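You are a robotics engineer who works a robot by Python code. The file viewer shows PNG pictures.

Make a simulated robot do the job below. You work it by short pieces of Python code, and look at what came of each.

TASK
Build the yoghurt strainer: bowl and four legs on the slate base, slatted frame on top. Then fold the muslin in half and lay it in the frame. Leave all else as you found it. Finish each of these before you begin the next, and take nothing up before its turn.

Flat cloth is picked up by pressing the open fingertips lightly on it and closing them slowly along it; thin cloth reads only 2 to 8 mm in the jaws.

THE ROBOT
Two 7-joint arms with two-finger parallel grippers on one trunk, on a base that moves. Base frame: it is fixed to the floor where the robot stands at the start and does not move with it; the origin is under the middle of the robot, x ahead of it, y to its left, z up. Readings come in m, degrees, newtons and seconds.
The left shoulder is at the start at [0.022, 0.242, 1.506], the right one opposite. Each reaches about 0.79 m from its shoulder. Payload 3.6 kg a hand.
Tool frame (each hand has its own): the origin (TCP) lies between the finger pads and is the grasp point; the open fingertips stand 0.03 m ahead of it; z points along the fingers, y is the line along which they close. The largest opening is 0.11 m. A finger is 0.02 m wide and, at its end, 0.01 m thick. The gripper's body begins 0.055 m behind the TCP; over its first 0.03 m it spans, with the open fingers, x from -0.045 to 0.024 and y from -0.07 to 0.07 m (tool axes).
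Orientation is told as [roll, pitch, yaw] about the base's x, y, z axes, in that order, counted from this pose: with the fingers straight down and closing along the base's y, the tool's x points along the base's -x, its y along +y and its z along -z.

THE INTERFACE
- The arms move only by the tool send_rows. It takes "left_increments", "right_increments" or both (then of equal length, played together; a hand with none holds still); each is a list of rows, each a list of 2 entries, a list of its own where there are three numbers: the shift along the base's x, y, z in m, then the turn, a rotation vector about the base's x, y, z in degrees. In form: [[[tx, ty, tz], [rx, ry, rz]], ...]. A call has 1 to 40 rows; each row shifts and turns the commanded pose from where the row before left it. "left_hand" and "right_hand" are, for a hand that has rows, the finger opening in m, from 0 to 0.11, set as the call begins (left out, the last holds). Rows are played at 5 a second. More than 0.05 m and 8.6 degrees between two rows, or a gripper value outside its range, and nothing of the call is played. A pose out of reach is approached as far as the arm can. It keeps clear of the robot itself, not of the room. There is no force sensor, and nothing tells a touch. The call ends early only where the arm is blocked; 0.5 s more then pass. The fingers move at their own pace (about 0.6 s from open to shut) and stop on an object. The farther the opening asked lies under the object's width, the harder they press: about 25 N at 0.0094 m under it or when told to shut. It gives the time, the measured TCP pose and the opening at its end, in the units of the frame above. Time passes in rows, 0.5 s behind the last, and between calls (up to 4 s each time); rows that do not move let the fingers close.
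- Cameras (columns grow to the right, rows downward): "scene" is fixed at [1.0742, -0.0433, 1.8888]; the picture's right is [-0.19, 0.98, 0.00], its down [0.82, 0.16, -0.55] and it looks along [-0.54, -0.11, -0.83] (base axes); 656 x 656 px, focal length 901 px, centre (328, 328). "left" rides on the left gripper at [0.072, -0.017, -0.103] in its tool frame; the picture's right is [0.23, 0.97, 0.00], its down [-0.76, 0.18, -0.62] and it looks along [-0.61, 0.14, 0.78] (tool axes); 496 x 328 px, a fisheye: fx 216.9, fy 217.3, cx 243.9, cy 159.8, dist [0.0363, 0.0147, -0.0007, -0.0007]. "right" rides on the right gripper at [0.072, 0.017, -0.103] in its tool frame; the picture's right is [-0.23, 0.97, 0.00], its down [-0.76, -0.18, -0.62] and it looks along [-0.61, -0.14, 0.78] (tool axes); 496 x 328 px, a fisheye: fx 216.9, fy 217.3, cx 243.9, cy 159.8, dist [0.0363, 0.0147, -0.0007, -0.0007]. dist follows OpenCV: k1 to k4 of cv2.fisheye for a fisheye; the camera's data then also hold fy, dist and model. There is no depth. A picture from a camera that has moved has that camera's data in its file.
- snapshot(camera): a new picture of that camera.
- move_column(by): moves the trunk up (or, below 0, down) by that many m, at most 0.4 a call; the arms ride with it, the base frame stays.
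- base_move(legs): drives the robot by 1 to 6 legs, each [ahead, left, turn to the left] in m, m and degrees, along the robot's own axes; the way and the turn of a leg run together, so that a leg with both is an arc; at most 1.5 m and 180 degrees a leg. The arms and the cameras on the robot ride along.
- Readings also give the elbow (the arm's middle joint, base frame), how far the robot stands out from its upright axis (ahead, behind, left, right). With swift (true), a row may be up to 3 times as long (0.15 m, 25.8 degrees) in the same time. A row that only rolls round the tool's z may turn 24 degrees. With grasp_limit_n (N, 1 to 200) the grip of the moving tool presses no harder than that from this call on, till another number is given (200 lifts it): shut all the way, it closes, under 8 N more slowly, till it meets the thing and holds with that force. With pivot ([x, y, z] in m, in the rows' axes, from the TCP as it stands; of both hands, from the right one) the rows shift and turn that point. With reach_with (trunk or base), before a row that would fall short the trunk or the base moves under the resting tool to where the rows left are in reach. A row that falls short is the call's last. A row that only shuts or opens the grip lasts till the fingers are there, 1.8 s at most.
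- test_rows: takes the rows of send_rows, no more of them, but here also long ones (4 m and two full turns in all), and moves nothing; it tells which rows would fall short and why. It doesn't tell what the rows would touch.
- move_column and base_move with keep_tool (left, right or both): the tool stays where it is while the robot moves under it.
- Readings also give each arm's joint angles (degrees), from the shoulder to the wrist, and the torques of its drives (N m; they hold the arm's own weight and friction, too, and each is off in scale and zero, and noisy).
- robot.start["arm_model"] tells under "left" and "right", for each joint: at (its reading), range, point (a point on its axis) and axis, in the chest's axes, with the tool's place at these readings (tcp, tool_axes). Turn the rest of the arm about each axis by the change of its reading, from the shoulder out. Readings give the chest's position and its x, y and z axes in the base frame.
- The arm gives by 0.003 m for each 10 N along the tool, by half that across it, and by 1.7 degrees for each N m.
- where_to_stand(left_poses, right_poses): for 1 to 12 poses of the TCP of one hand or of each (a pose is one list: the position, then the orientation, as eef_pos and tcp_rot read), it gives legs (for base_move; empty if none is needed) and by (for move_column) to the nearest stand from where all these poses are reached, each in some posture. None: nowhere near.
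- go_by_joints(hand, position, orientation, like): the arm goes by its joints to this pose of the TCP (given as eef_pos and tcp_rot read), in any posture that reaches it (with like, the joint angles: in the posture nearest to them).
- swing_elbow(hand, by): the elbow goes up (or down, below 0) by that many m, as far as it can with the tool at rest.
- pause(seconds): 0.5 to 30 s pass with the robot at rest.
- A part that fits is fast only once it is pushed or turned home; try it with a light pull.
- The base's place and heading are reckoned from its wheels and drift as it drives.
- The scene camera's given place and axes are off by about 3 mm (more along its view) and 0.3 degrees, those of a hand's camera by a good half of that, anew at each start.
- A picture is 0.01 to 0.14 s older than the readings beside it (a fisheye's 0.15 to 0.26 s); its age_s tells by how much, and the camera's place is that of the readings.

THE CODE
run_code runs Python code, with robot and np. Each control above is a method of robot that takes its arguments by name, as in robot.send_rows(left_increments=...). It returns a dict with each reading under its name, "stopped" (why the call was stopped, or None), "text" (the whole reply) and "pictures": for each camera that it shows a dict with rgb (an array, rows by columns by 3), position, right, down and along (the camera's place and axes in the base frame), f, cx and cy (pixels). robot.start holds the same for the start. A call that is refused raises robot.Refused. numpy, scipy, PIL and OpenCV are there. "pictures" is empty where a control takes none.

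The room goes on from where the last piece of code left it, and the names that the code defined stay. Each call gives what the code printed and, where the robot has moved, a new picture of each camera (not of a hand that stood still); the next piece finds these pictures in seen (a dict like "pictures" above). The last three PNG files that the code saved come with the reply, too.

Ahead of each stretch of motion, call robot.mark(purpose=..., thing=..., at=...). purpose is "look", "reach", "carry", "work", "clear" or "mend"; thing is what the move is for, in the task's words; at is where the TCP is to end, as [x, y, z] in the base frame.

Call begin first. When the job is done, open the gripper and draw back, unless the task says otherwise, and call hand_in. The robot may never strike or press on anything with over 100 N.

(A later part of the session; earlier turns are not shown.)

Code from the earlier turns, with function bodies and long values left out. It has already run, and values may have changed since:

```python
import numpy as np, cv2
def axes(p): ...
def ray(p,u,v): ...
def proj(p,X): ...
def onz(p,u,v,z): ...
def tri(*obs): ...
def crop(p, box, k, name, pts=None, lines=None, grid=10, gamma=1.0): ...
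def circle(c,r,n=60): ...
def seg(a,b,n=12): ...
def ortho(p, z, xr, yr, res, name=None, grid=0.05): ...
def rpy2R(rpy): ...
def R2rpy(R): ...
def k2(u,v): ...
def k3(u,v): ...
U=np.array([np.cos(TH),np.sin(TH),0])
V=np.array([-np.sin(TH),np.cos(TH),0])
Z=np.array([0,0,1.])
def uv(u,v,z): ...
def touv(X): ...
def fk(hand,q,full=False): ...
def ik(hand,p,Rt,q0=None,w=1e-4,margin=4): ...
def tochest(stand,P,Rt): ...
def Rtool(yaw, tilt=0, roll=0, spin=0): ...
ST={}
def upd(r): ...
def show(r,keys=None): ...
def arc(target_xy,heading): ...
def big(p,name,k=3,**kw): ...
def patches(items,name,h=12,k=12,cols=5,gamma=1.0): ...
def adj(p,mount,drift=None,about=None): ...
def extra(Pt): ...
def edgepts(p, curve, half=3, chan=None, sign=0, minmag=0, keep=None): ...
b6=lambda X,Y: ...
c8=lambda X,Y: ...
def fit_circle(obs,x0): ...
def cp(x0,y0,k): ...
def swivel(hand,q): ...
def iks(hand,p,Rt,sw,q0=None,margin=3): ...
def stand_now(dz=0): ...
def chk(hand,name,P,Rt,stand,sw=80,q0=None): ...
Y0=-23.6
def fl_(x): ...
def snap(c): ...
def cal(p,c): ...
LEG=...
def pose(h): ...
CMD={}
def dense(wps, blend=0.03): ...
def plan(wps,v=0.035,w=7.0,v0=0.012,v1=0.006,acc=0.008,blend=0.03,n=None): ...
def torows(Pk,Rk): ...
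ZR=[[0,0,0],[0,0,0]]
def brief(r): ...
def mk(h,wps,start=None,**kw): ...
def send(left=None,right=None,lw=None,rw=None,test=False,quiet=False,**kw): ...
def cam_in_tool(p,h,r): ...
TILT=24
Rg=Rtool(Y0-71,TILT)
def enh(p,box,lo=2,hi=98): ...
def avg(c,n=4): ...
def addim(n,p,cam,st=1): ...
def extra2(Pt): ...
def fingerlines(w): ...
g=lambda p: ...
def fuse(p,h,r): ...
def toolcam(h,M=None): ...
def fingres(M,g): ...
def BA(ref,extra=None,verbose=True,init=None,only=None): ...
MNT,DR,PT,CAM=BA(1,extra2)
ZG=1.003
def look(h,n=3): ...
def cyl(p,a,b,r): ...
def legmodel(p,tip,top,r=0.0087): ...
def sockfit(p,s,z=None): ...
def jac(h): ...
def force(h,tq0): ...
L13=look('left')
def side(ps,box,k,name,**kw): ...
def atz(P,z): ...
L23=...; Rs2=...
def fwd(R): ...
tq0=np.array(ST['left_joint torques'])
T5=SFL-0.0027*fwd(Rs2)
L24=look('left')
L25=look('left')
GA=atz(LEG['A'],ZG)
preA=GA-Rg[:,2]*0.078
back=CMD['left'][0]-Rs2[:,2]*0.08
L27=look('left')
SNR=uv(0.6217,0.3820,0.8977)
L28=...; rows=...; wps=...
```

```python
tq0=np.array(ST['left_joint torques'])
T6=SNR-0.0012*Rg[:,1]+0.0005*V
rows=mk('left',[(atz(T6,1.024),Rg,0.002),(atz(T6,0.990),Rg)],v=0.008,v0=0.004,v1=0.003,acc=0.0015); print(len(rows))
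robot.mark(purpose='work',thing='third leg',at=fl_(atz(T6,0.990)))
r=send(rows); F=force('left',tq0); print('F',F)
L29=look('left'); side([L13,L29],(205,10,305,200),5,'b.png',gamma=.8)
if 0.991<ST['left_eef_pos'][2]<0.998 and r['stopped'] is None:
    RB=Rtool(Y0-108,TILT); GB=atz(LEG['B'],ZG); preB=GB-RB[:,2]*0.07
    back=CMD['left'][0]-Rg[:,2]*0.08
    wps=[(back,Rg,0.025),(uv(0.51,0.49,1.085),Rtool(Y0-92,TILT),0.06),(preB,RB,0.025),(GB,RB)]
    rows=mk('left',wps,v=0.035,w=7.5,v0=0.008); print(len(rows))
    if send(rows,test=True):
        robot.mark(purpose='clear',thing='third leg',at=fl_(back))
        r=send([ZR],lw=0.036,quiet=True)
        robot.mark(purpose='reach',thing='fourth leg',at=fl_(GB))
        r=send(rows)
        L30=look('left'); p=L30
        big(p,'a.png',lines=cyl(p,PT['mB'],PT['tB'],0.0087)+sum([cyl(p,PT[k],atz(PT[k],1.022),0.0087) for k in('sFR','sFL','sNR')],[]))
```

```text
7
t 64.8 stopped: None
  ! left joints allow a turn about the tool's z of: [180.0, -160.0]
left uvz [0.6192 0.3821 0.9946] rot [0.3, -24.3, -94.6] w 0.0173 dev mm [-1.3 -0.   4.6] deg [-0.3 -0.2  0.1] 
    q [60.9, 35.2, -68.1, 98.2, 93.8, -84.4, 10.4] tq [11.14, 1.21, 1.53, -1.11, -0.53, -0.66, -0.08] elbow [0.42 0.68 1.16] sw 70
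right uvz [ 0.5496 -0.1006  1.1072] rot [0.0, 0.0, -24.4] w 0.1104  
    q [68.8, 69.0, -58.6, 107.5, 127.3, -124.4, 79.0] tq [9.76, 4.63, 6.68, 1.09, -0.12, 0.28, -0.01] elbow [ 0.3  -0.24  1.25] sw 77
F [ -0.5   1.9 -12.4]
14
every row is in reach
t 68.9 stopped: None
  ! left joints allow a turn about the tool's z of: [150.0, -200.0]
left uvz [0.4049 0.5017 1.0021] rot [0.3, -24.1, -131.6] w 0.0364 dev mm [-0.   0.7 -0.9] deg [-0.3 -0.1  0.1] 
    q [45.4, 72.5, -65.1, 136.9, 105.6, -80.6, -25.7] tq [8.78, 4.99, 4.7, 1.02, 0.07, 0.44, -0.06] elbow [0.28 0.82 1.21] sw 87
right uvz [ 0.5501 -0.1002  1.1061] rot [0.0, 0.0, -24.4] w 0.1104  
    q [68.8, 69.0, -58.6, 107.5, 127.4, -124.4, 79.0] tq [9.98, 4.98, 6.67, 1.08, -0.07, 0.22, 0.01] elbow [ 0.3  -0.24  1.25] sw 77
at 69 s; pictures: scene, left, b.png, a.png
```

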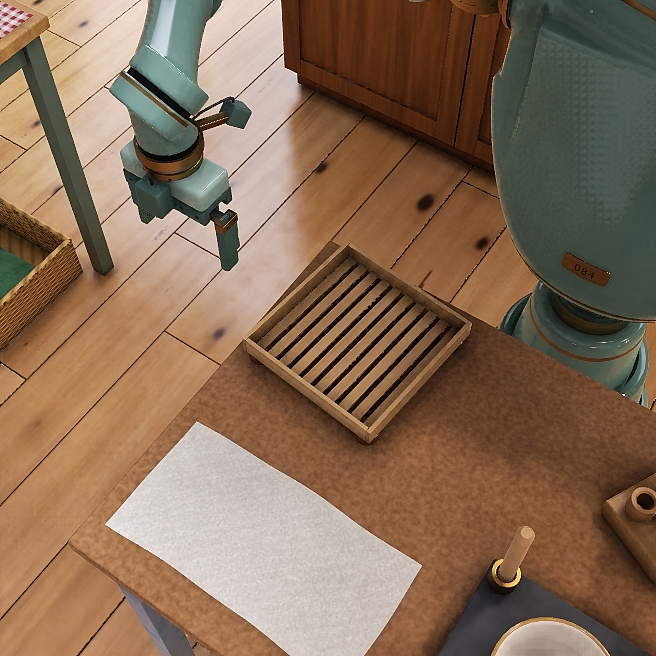

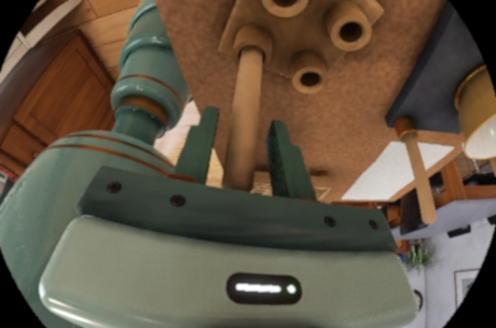

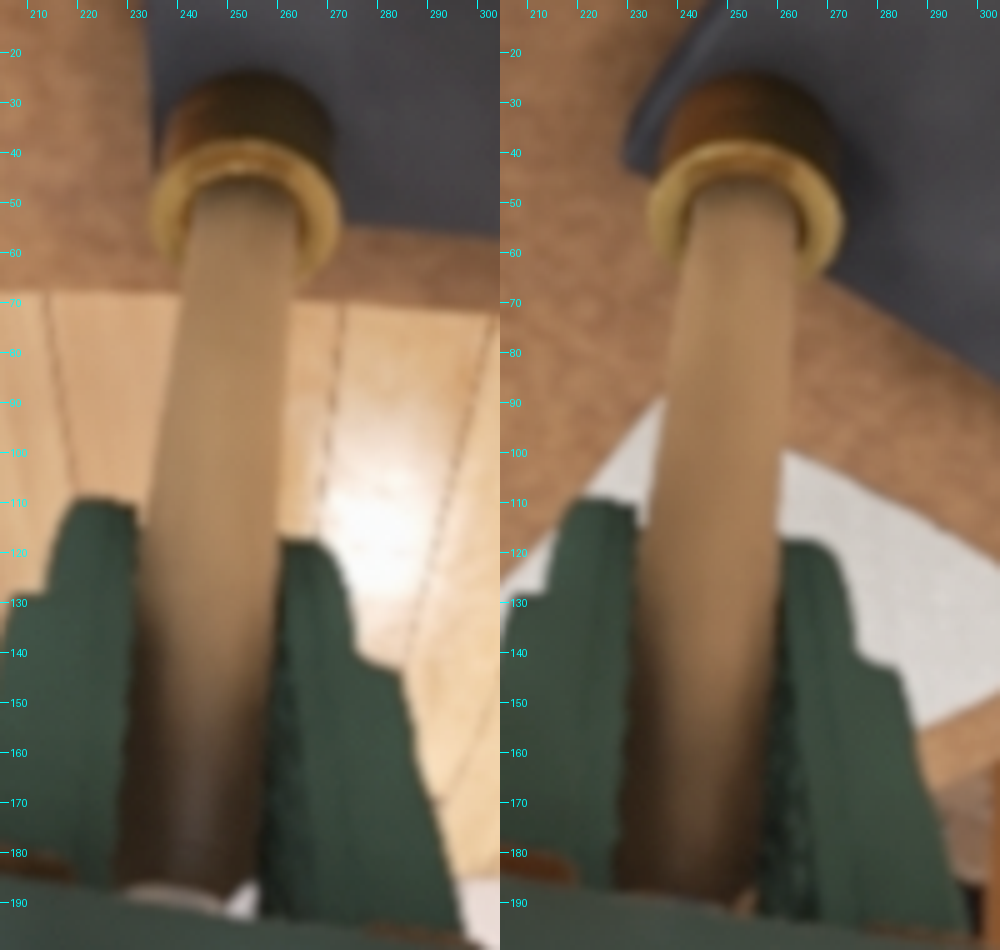

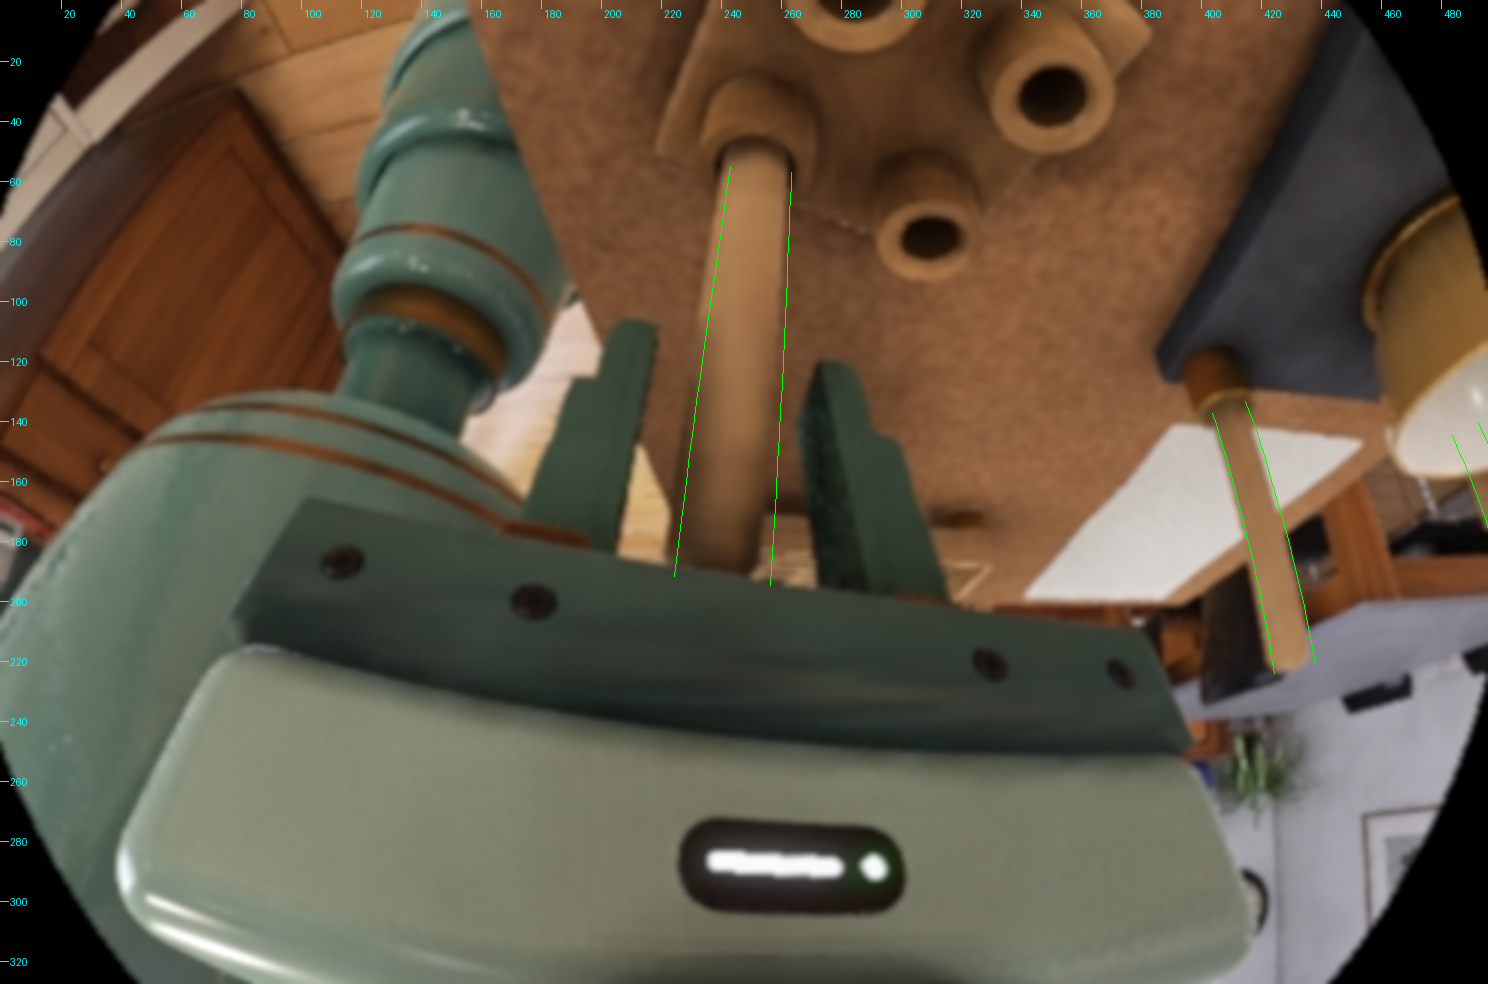

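```python
r=send([ZR],lw=0.0)
L31=look('left'); G4=pose('left')
SNL=uv(0.6208,0.5655,0.8977)
if 0.012<ST['left_width']<0.022:
    Rs4=Rtool(Y0-70,TILT)
    wps=[(GB+[0,0,0.042],RB,0.0),(atz(GB,1.07)+0.005*U,RB,0.02),(atz(SNL,1.068),Rs4,0.028),(atz(SNL,1.029),Rs4)]
    rows=mk('left',wps,v=0.032,v0=0.008,v1=0.004,acc=0.006); print(len(rows))
    if send(rows+[[[0,0,-0.05],[0,0,0]]],test=True):
        robot.mark(purpose='carry',thing='fourth leg',at=fl_(atz(SNL,0.995)))
        r=send(rows)
        L32=look('left'); t,R=pose('left')
        side([L28,L32],(222,5,290,75),11,'a.png',gamma=.8,grid=5)
        side([L31,L32],(205,10,305,200),5,'b.png',gamma=.8)
```

```text
t 69.4 stopped: None
  ! left joints allow a turn about the tool's z of: [150.0, -200.0]
left uvz [0.4039 0.5011 1.0008] rot [0.2, -24.1, -131.6] w 0.0175 dev mm [-1.1  0.1 -2.2] deg [-0.2 -0.1  0.1] 
    q [45.4, 72.6, -65.1, 136.9, 105.7, -80.6, -25.9] tq [9.16, 4.3, 4.7, 0.58, 0.05, 0.46, -0.12] elbow [0.28 0.82 1.21] sw 87
right uvz [ 0.55   -0.1003  1.106 ] rot [0.0, 0.0, -24.4] w 0.1104  
    q [68.8, 69.0, -58.6, 107.5, 127.4, -124.4, 79.0] tq [10.19, 5.12, 6.78, 1.32, -0.06, 0.19, 0.02] elbow [ 0.3  -0.24  1.25] sw 77
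14
every row is in reach
t 72.6 stopped: None
  ! left joints allow a turn about the tool's z of: [160.0, -190.0]
left uvz [0.6213 0.5659 1.0279] rot [-0.4, -23.9, -93.6] w 0.0172 dev mm [ 0.5  0.4 -1.1] deg [ 0.1  0.4 -0.2] 
    q [58.5, 59.1, -59.4, 98.6, 112.0, -86.0, -11.7] tq [13.94, 3.34, 6.71, 0.32, 0.02, 0.54, -0.06] elbow [0.34 0.78 1.2 ] sw 77
right uvz [ 0.5502 -0.1002  1.106 ] rot [0.0, 0.0, -24.4] w 0.1104  
    q [68.8, 69.0, -58.6, 107.5, 127.4, -124.4, 79.0] tq [10.41, 5.05, 6.65, 1.18, -0.1, 0.17, 0.02] elbow [ 0.3  -0.24  1.25] sw 77
at 73 s; pictures: scene, left, a.png, b.png
```

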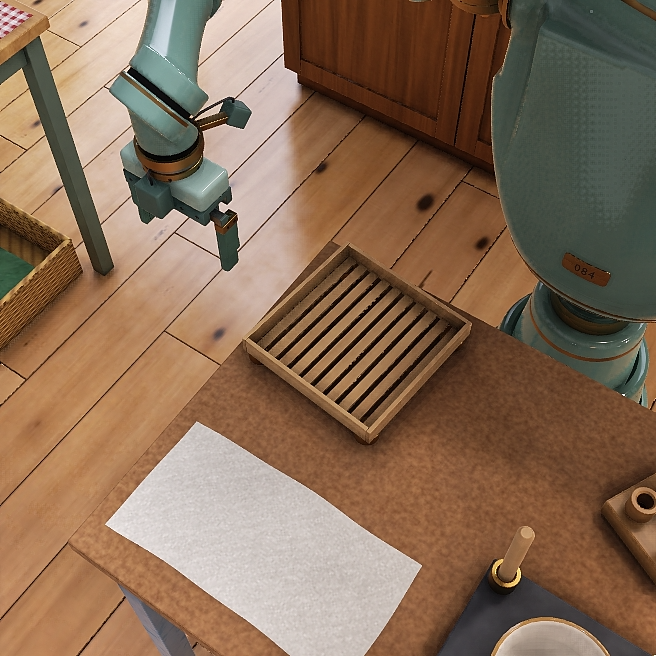

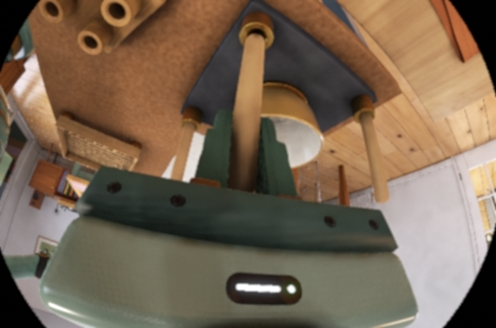

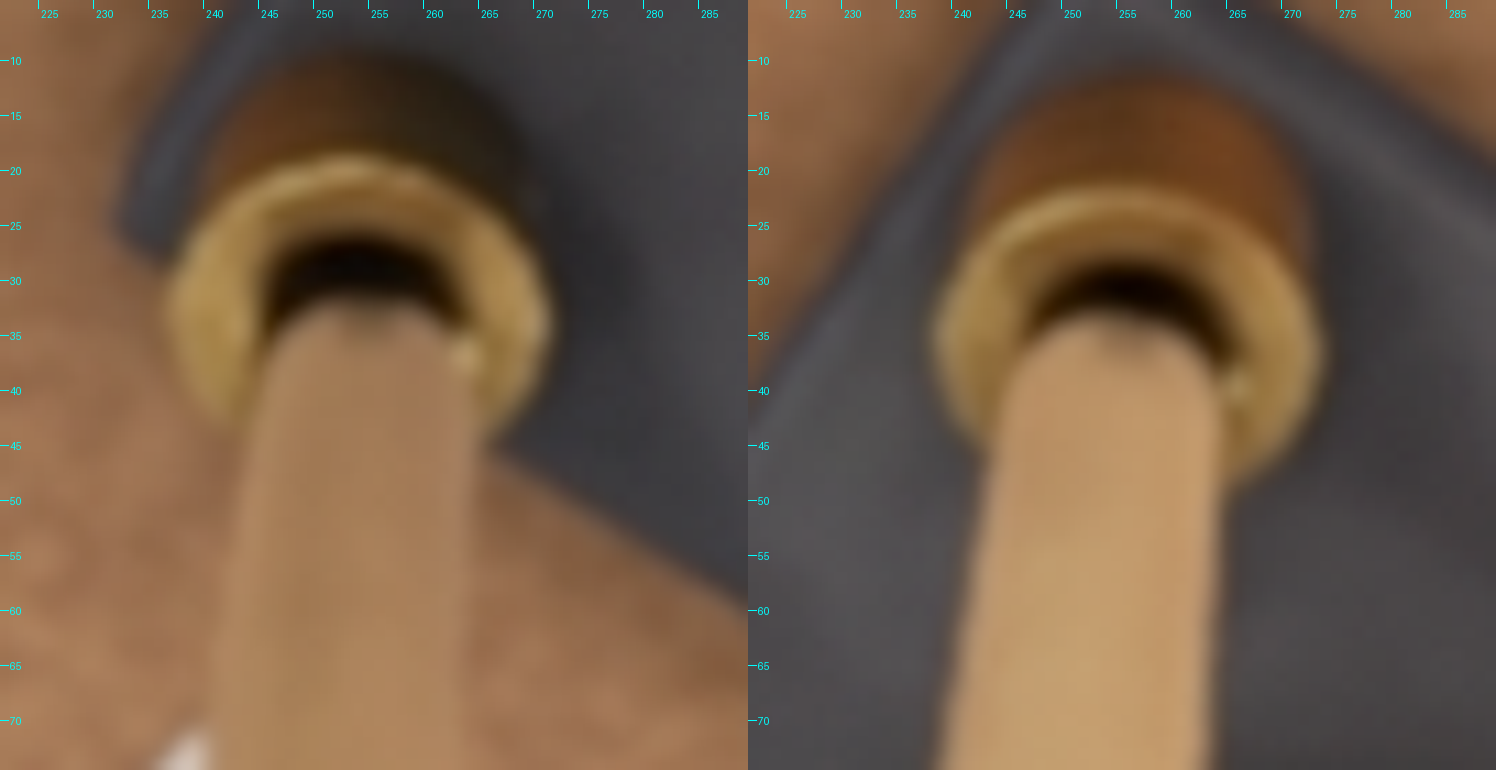

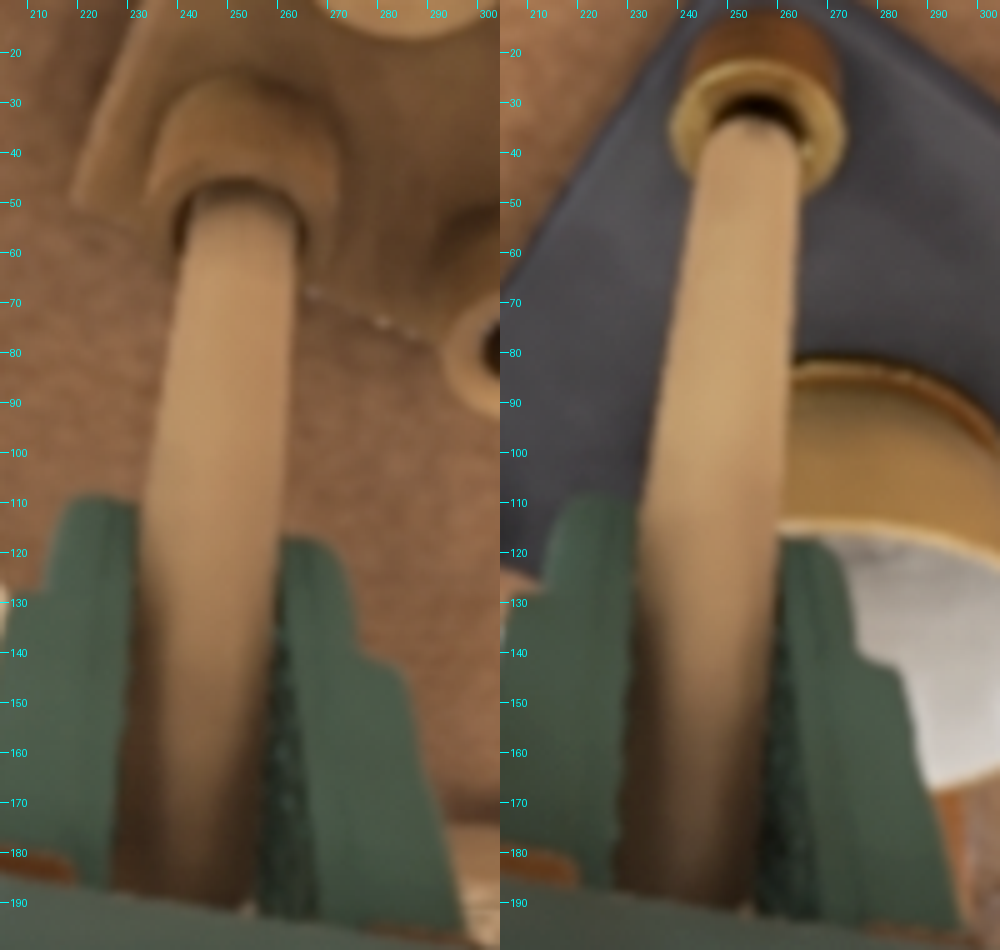

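```python
tq0=np.array(ST['left_joint torques'])
T7=SNL+0.0011*Rs4[:,1]+0.002*fwd(Rs4)
rows=mk('left',[(atz(T7,1.024),Rs4,0.002),(atz(T7,0.989),Rs4)],v=0.008,v0=0.003,v1=0.003,acc=0.0015); print(len(rows))
robot.mark(purpose='work',thing='fourth leg',at=fl_(atz(T7,0.989)))
r=send(rows); F=force('left',tq0); print('F',F)
L33=look('left')
FC=np.mean([PT[k] for k in('fFR','fFL','fNL','fNR')],0)
FV=(PT['fFL']-PT['fFR']+PT['fNL']-PT['fNR']); FV[2]=0; FV/=np.linalg.norm(FV); FU=np.cross(FV,Z)
FYAW=np.degrees(np.arctan2(FU[1],FU[0])); print(touv(FC),FYAW,FYAW-Y0)
def sq(c,eu,ev,h,z): return [seg(atz(c+h*(a*eu+b*ev),z),atz(c+h*(a2*eu+b2*ev),z)) for (a,b),(a2,b2) in zip([(1,1),(1,-1),(-1,-1),(-1,1)],[(1,-1),(-1,-1),(-1,1),(1,1)])]
Sx=look('scene')
crop(Sx,(235,230,480,455),6,'a.png',lines=sq(FC,FU,FV,0.1085,0.892)[:0])
crop(L28,(30,50,165,165),10,'b.png',gamma=.8)
side([L29,L33],(205,10,305,200),4,'c.png',gamma=.8)
```

```text
8
t 74.5 stopped: None
  ! left joints allow a turn about the tool's z of: [160.0, -190.0]
left uvz [0.6231 0.5639 0.9934] rot [-0.4, -23.8, -93.4] w 0.0172 dev mm [ 0.6 -0.1  4.4] deg [0.2 0.4 0. ] 
    q [55.0, 57.1, -59.8, 95.4, 108.4, -82.3, -15.3] tq [10.54, 3.18, 3.84, -1.1, -0.52, 0.31, -0.21] elbow [0.35 0.78 1.19] sw 77
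right uvz [ 0.5489 -0.1002  1.1065] rot [0.0, 0.0, -24.4] w 0.1104  
    q [68.8, 69.0, -58.6, 107.5, 127.3, -124.4, 79.0] tq [9.86, 4.78, 6.81, 1.21, -0.13, 0.28, 0.0] elbow [ 0.3  -0.24  1.25] sw 77
F [ 2.2 -0.3 -9.2]
[0.4393 0.0656 0.892 ] -29.790056399993208 -6.190056399993207
at 74 s; pictures: scene, left, a.png, b.png, c.png
```

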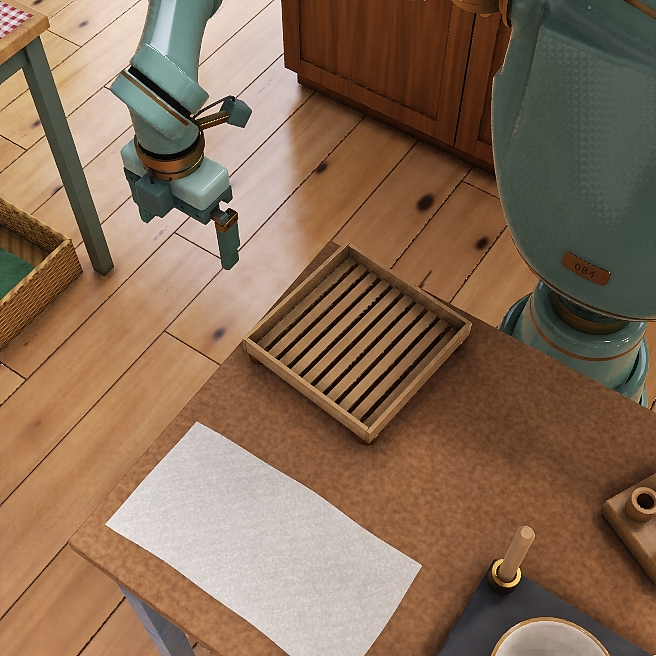

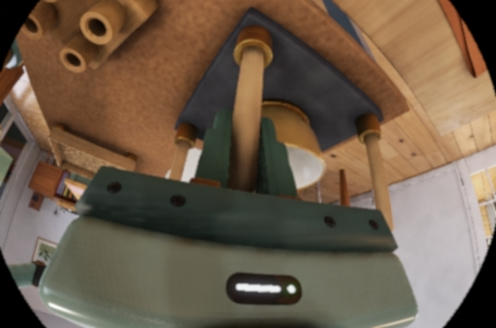

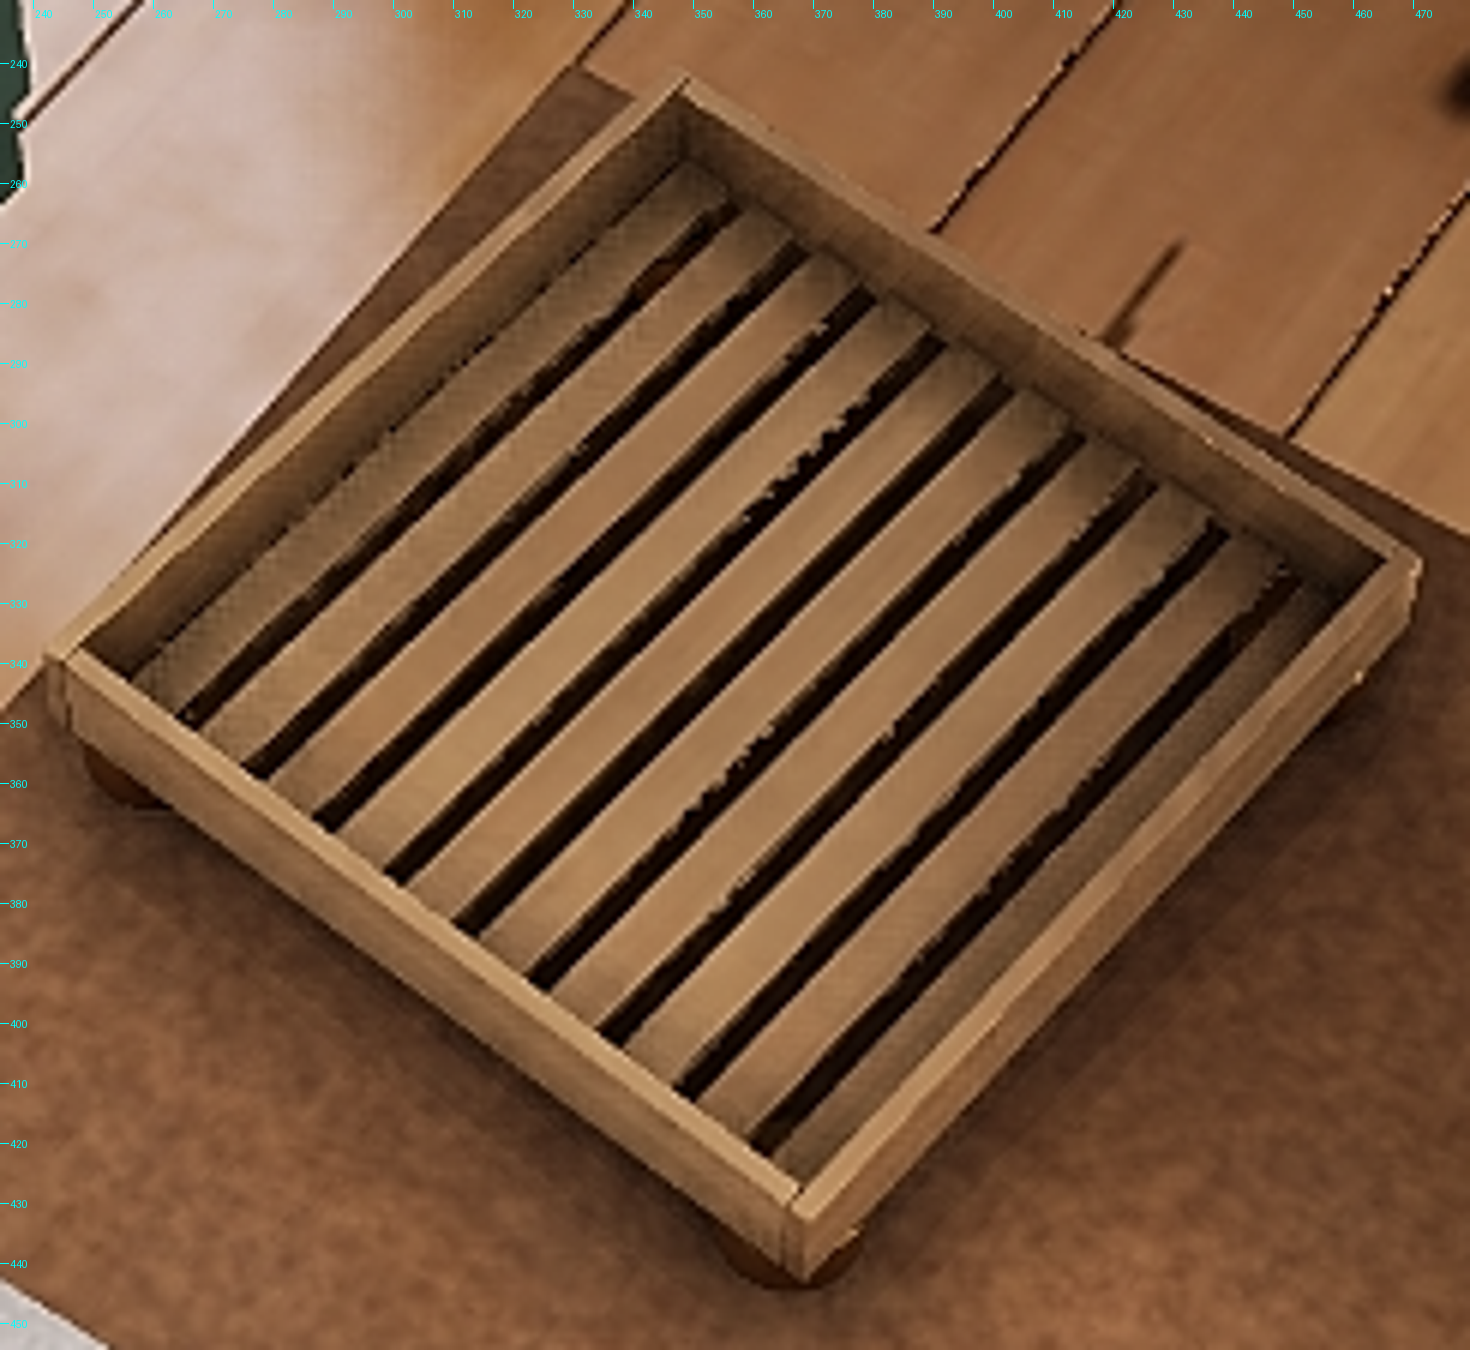

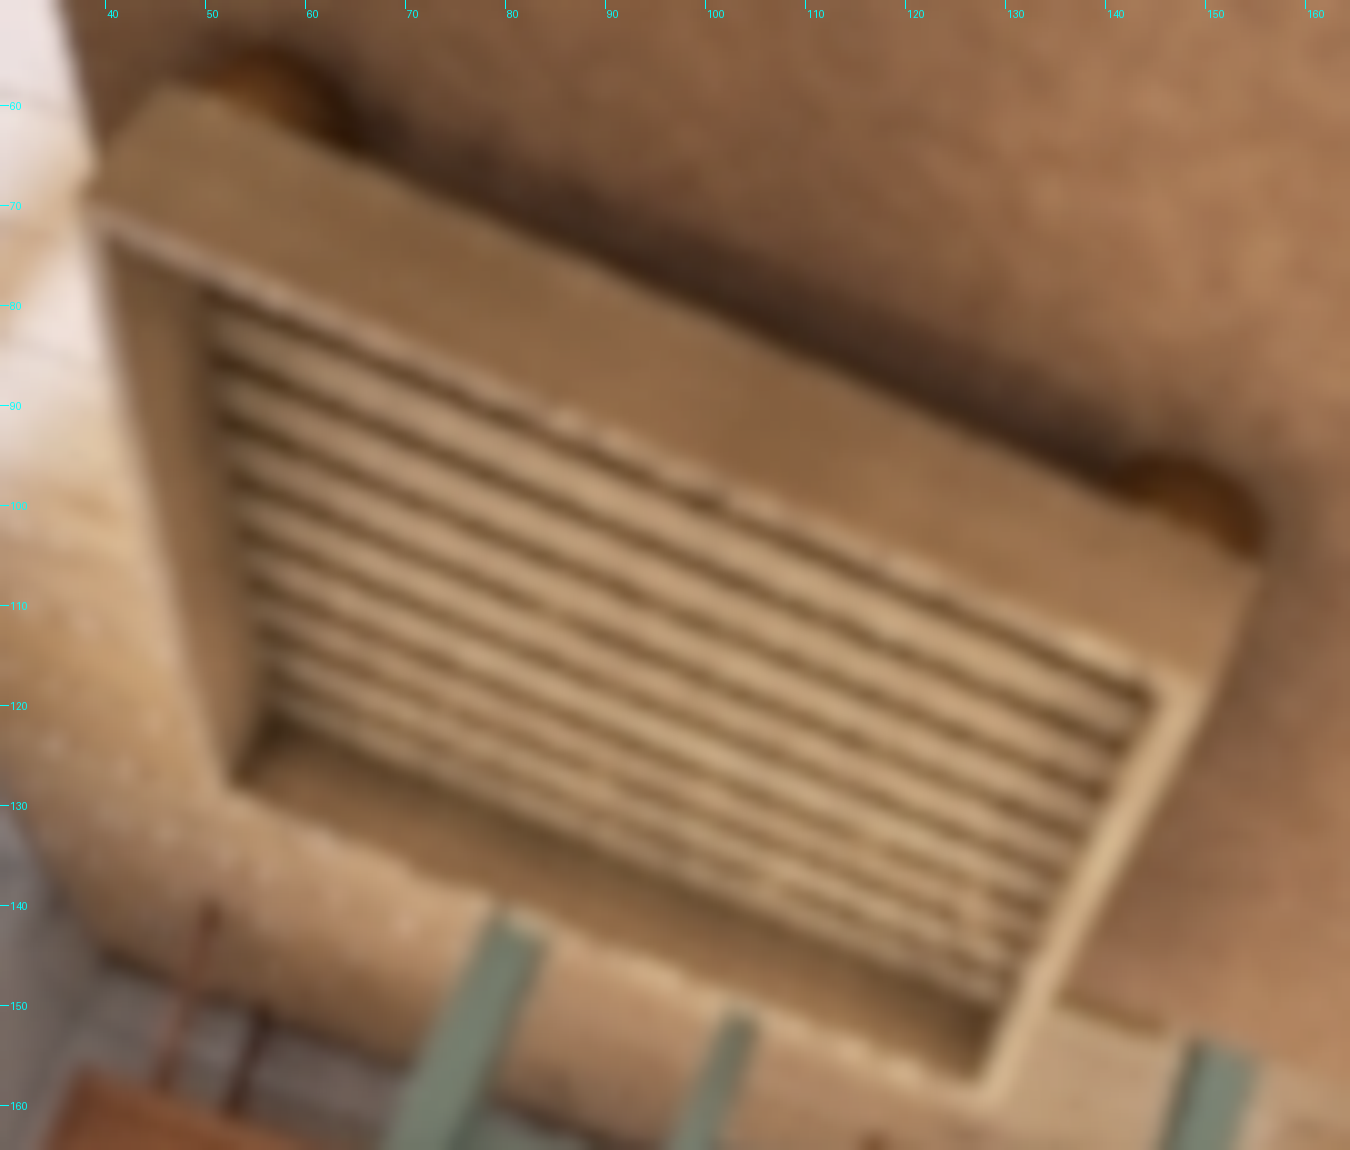

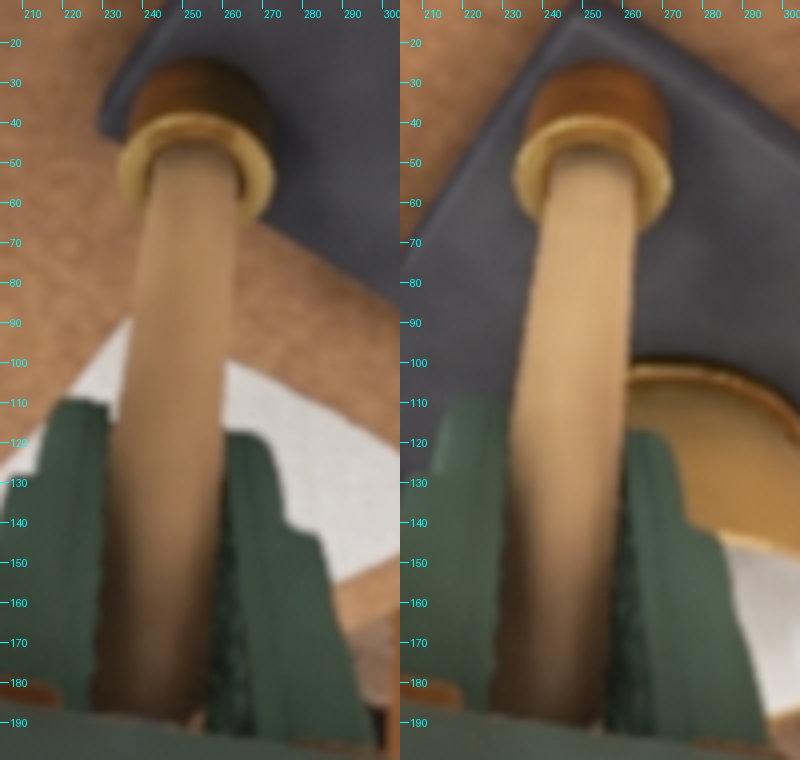

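```python
s6=cp(235,230,6); p=CAM['S']
def fr(X): X=np.array(X)-FC; return np.array([X@FU,X@FV,X[2]+FC[2]])
for nm,q in[('outer NR',(686,68)),('inner NR',(684,93)),('inner FL',(799,1190)),('outer FL',(808,1219)),('inner FR',(78,649)),('outer FR',(41,651)),('inner NL',(1388,559)),('outer NL',(1425,561))]:
    print(nm,fr(onz(Sx,*s6(*q),0.892)))
def vert(p,top,uvb):
    o,d=ray(p,*uvb); t=(top-o)[:2]@d[:2]/(d[:2]@d[:2]); return (o+t*d)[2]
print('slat top',vert(Sx,onz(Sx,*s6(684,93),0.892),s6(682,157)))
print('wall bottom',vert(Sx,onz(Sx,*s6(808,1219),0.892),s6(804,1281)))
l10=cp(30,50,10); print('wall bottom',vert(L28,PT['fFL'],l10(1262,568)),vert(L28,PT['fNL'],l10(165,85)), proj(L28,[PT['fFL'],PT['fNL']]),l10(1205,680))
# kinematic check
C=np.array(ST['chest axes']).T; cpos=np.array(ST['chest position'])
def chk2(h,name,P,Rt,sw=75,q0=None):
    C=np.array(ST['chest axes']); cpos=np.array(ST['chest position'])
    # readings: rows are the chest's axes in the base frame
    q,e=iks(h,C@(np.array(P)-cpos),C@Rt,sw,ST[h+'_joint angles'] if q0 is None else q0)
    a,b,pts=fk(h,q,True)
    print(f'{name:10s} err {e*1000:4.1f} q',q.round(0),'sw',round(swivel(h,q)),'elbow',touv(C.T@pts[3]+cpos).round(2),'wrist',touv(C.T@pts[5]+cpos).round(2),'d',round(np.linalg.norm(pts[5]-pts[1]),3)); return q
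chk2('left','now',*pose('left'),77)
HW=0.1055
for tl in(0,10):
    chk2('left','pick',atz(FC+HW*FV,0.905),Rtool(FYAW,tl),70); chk2('left','place',uv(.713,.473+HW,1.065),Rtool(Y0,tl),70)
for tr in(20,25):
    chk2('right','pick',atz(FC-HW*FV,0.906),Rtool(FYAW,tr),70); chk2('right','lift',atz(FC-HW*FV,1.0)+0.03*U+0.03*V,Rtool(FYAW,tr),70); chk2('right','place',uv(.713,.473-HW,1.065),Rtool(Y0,tr),70)
```

```text
outer NR [-0.1088 -0.1062  0.892 ]
inner NR [-0.1026 -0.1017  0.892 ]
inner FL [0.1041 0.1007 0.892 ]
outer FL [0.108  0.1063 0.892 ]
inner FR [ 0.1035 -0.103   0.892 ]
outer FR [ 0.1092 -0.1088  0.892 ]
inner NL [-0.1022  0.1014  0.892 ]
outer NL [-0.1071  0.108   0.892 ]
slat top 0.8677822773044315
wall bottom 0.8637300187968557
wall bottom 0.8604254408549098 0.861096674387239 [[149.9931 120.6977]
 [ 34.4408  69.8101]] (150.0, 117.5)
now        err  0.0 q [ 55.  57. -60.  95. 108. -82. -15.] sw 77 elbow [0.34 0.77 1.19] wrist [0.6  0.64 1.17] d 0.448
pick       err  0.0 q [  61.   -7.  -93.   82.   91. -105.  119.] sw 70 elbow [0.44 0.46 1.13] wrist [0.45 0.17 1.09] d 0.491
place      err  0.0 q [  77.   35.  -65.   66.  112. -120.   68.] sw 70 elbow [0.45 0.68 1.23] wrist [0.71 0.58 1.25] d 0.536
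pick       err  0.0 q [  60.   -6.  -96.   88.   80. -107.  126.] sw 70 elbow [0.43 0.46 1.12] wrist [0.42 0.17 1.09] d 0.473
place      err  0.0 q [  73.   41.  -63.   78.  102. -110.   68.] sw 70 elbow [0.43 0.71 1.22] wrist [0.68 0.58 1.25] d 0.503
pick       err  0.0 q [-16.  56. -15. 133.  53. -89.  76.] sw 70 elbow [ 0.13 -0.21  1.11] wrist [ 0.36 -0.03  1.08] d 0.293
lift       err  2.7 q [  11.   63.  -27.  141.   77. -110.   96.] sw 70 elbow [ 0.21 -0.23  1.14] wrist [ 0.4  -0.    1.18] d 0.256
place      err  0.0 q [  81.  -14.  -74.   46.   82. -100.   87.] sw 70 elbow [0.47 0.14 1.23] wrist [0.65 0.37 1.24] d 0.575
pick       err  0.0 q [-21.  55. -13. 134.  44. -84.  75.] sw 70 elbow [ 0.12 -0.2   1.11] wrist [ 0.35 -0.03  1.08] d 0.288
lift       err 11.8 q [   8.   63.  -26.  141.   70. -105.   93.] sw 70 elbow [ 0.21 -0.22  1.14] wrist [ 0.39 -0.    1.17] d 0.256
place      err  0.0 q [ 79. -11. -75.  53.  76. -99.  91.] sw 70 elbow [0.47 0.13 1.22] wrist [0.63 0.37 1.24] d 0.563
at 74 s; pictures: none, as the robot has not moved
```

```python
TR=22
RfL=Rtool(FYAW,0); RfR=Rtool(FYAW,TR)
FCc=FC+0.0003*FU-0.0003*FV
GL=atz(FCc+0.1053*FV,0.9035); GR=atz(FCc-0.1053*FV-0.008*FU,0.9035)
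back=CMD['left'][0]-Rs4[:,2]*0.085
wl=[(back,Rs4,0.025),(uv(0.52,0.44,1.10),Rtool(Y0-42,13),0.08),(atz(GL,1.02)+0.02*U+0.03*V,Rtool(FYAW-4,1),0.06),(atz(GL,0.95),RfL,0.02),(GL,RfL)]
rl=mk('left',wl,v=0.04,w=7.5,v0=0.008,v1=0.005)
CMD['right']=pose('right')
wr=[(atz(GR,0.965)+0.035*FU,Rtool(FYAW,19),0.04),(GR,RfR)]
rr=mk('right',wr,v=0.03,v0=0.008,v1=0.004,n=len(rl)-5); rr=[ZR]*5+rr
print(len(rl),len(rr))
if send(rl,rr,test=True):
    robot.mark(purpose='clear',thing='fourth leg',at=fl_(back))
    r=send([ZR],lw=0.036,quiet=True)
    robot.mark(purpose='reach',thing='slatted frame',at=fl_(GL))
    r=send(rl,rr,rw=0.036)
    L34=look('left'); R34=look('right')
    ln=sq(FCc,FU,FV,0.108,0.892)+sq(FCc,FU,FV,0.1025,0.892)
    big(L34,'a.png',lines=ln+sum([cyl(L34,PT[k],atz(PT[k],1.022),0.0087) for k in('sFR','sFL','sNR','sNL')],[]))
    big(R34,'b.png',lines=ln+sum([cyl(R34,PT[k],atz(PT[k],1.022),0.0087) for k in('sFR','sFL','sNR','sNL')],[]))
```

```text
20 20
every row is in reach
t 79.9 stopped: None
  ! left joints allow a turn about the tool's z of: [290.0, -50.0]
  ! right joints allow a turn about the tool's z of: [70.0, -280.0]
left uvz [0.4511 0.1724 0.9027] rot [0.0, 0.0, -29.9] w 0.0364 dev mm [ 0.2  2.4 -0.8] deg [-0.   0.  -0.1] 
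    q [67.2, -7.7, -100.7, 82.3, 93.7, -96.5, 118.5] tq [13.81, -5.35, 5.85, 0.91, -0.18, 0.23, -0.09] elbow [0.46 0.46 1.15] sw 81
right uvz [ 0.4216 -0.0376  0.9021] rot [-0.1, -22.0, -29.7] w 0.0361 dev mm [ 1.4  0.9 -1.4] deg [-0.1  0.   0.1] 
    q [25.4, 76.9, -70.8, 134.2, 40.7, -72.7, 99.8] tq [4.59, 10.23, 3.78, 4.64, -0.22, 0.16, 0.0] elbow [ 0.22 -0.25  1.21] sw 101
at 80 s; pictures: scene, right, left, a.png, b.png
```

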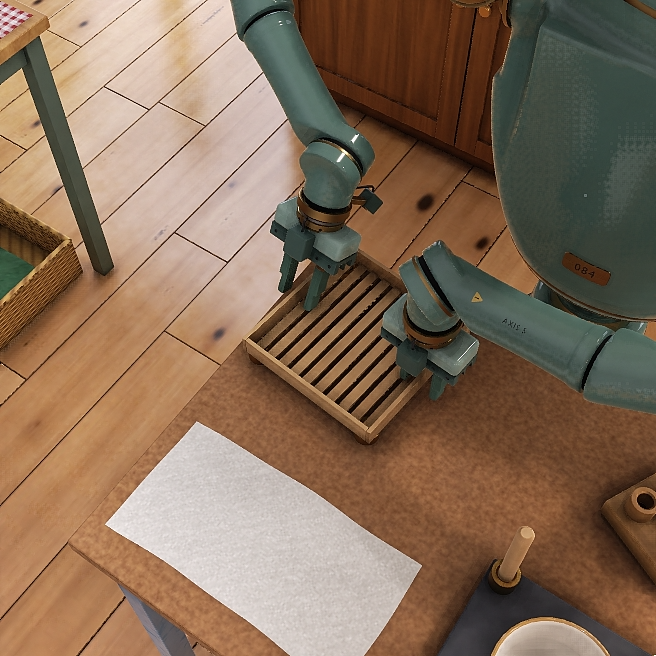

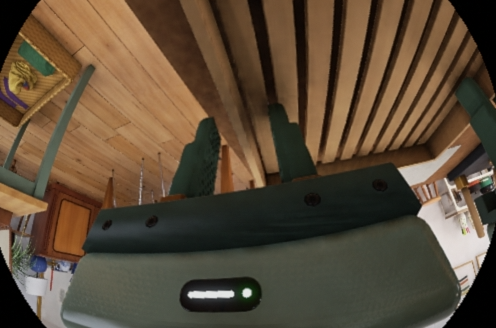

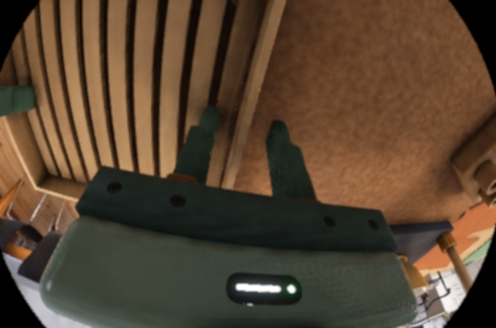

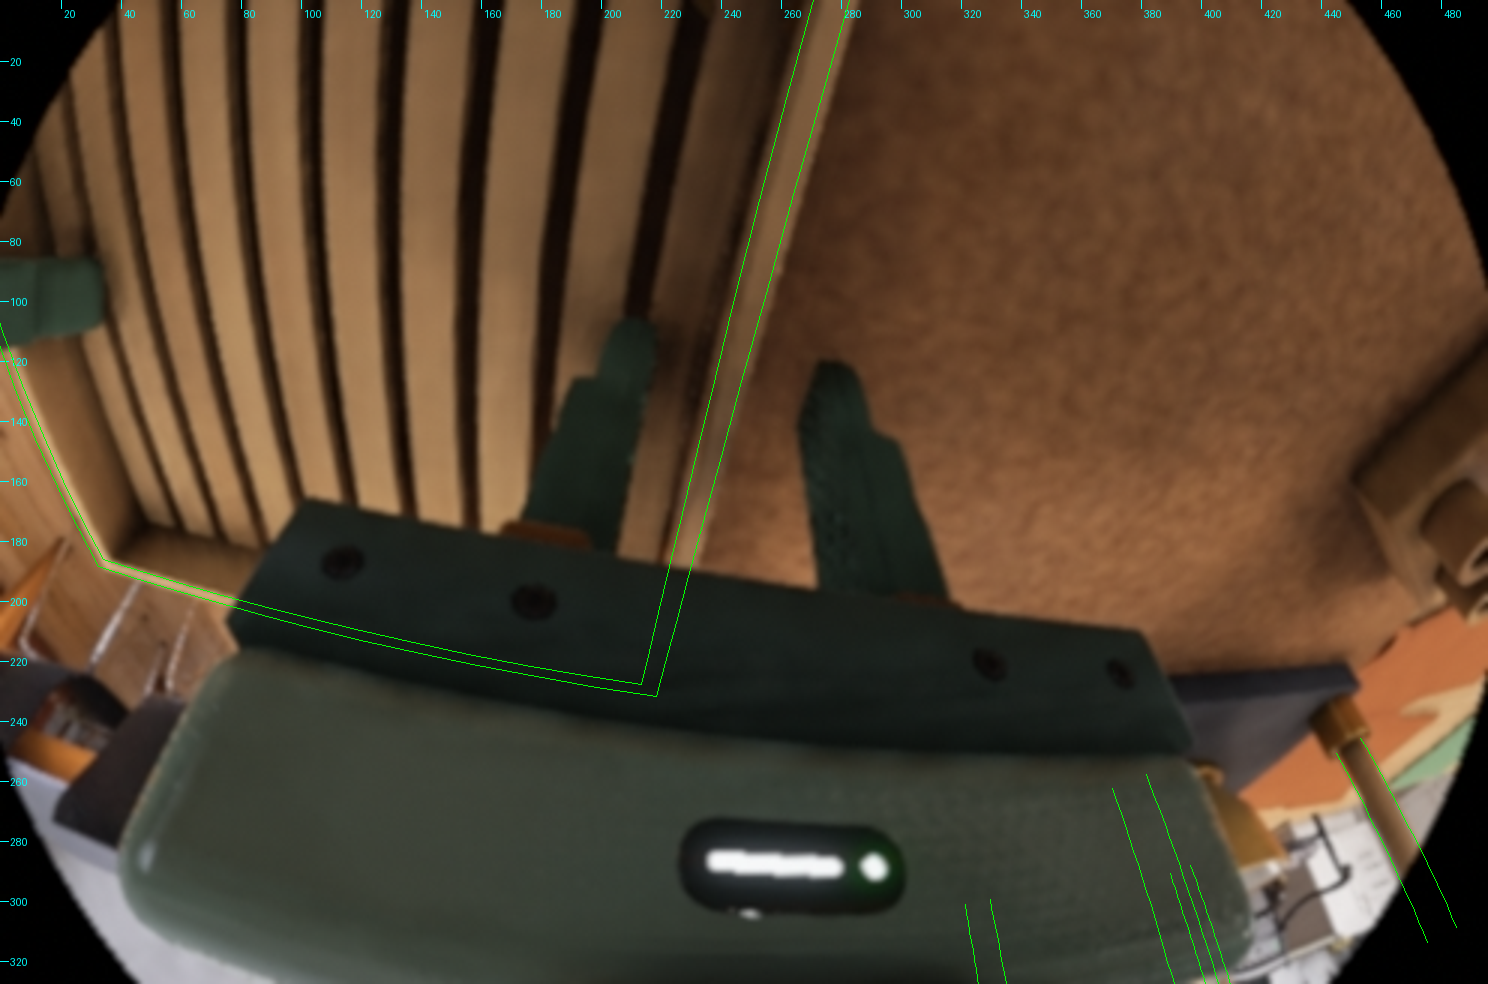

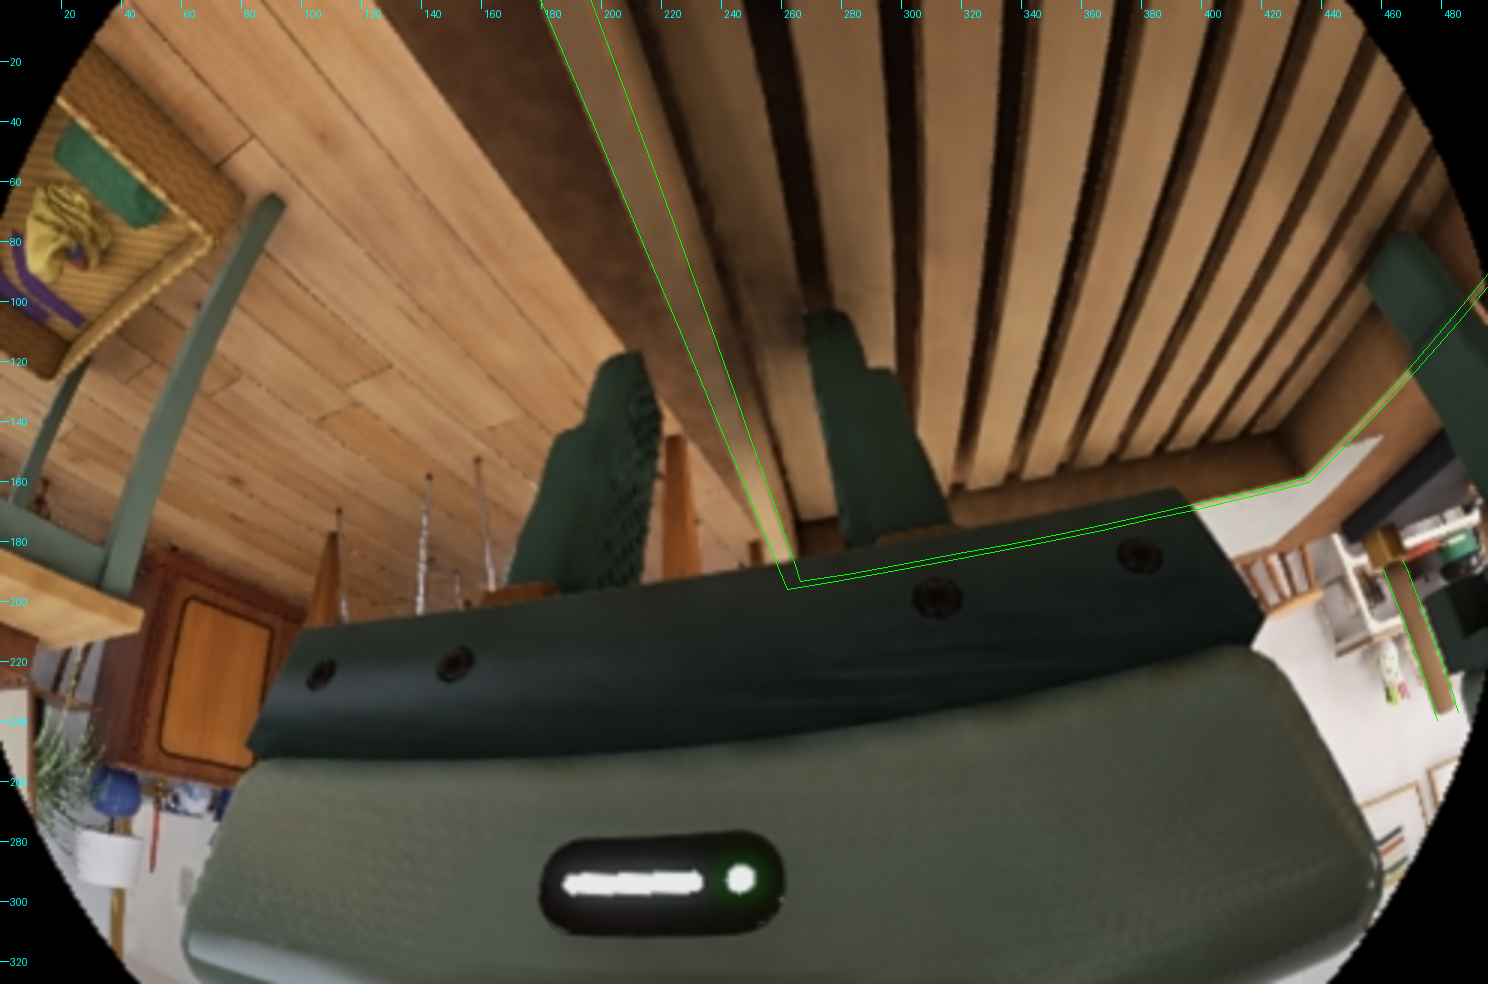

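```python
S35=look('scene')
r=send([ZR],[ZR],lw=0.0,rw=0.0)
L35=look('left'); R35=look('right'); S36=look('scene')
def framefit(p,c,yaw,z,sides=(0,1,2,3),half=2.0,keep=None,h=0.1053,show=None):
    # fit the bright top faces of the walls
    gI=p['rgb'].astype(float).mean(2)
    def pts(x):
        eu=np.array([np.cos(x[2]),np.sin(x[2]),0]); ev=np.cross(Z,eu); cc=np.array([x[0],x[1],z]); s=np.linspace(-.095,.095,40)[:,None]
        return [(cc+h*n+s*t,n) for i,(n,t) in enumerate([(eu,ev),(-ev,eu),(-eu,ev),(ev,eu)]) if i in sides]
    return pts
def shift(p0,p1,box):
    x0,y0,x1,y1=box; a=cv2.cvtColor(p0['rgb'],cv2.COLOR_RGB2GRAY).astype(np.float32); b=cv2.cvtColor(p1['rgb'],cv2.COLOR_RGB2GRAY).astype(np.float32)
    W=np.array([[1,0,x0],[0,1,y0]],np.float32); cc,W=cv2.findTransformECC(a[y0:y1,x0:x1],b,W,cv2.MOTION_TRANSLATION,(3,100,1e-6),None,1); return np.array([W[0,2]-x0,W[1,2]-y0]),round(cc,3)
for k,box in(('fFR',(243,328,275,358)),('fFL',(352,412,384,440))):
    d,cc=shift(S35,S36,box); q=proj(S35,PT[k])[0]; print(k,d,cc,touv(onz(S35,*(q+d),0.892)-onz(S35,*q,0.892))*1000)
ln=sq(FCc,FU,FV,0.108,0.892)+sq(FCc,FU,FV,0.1025,0.892)
big(L35,'a.png',lines=ln,k=2); big(R35,'b.png',lines=ln,k=2)
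```

```text
t 80.4 stopped: None
  ! left joints allow a turn about the tool's z of: [290.0, -50.0]
  ! right joints allow a turn about the tool's z of: [70.0, -280.0]
left uvz [0.4508 0.1702 0.9033] rot [-0.1, 0.0, -29.9] w 0.0055 dev mm [-0.1  0.2 -0.2] deg [-0.1  0.  -0.1] 
    q [67.2, -7.9, -100.6, 82.3, 93.7, -96.5, 118.7] tq [14.47, -4.39, 5.29, 0.54, -0.18, -0.2, -0.11] elbow [0.45 0.45 1.15] sw 81
right uvz [ 0.4218 -0.037   0.9022] rot [0.0, -22.0, -29.7] w 0.0055 dev mm [ 1.5  1.5 -1.3] deg [-0.  -0.   0.1] 
    q [25.4, 76.8, -70.8, 134.2, 40.8, -72.8, 99.9] tq [4.15, 11.41, 3.57, 3.58, -0.37, -0.45, 0.0] elbow [ 0.21 -0.25  1.21] sw 101
fFR [0.6438 0.3752] 0.96 [-0.0079  1.0556  0.    ]
fFL [0.6159 0.4761] 0.957 [0.1221 0.9776 0.    ]
at 80 s; pictures: scene, right, left, a.png, b.png
```

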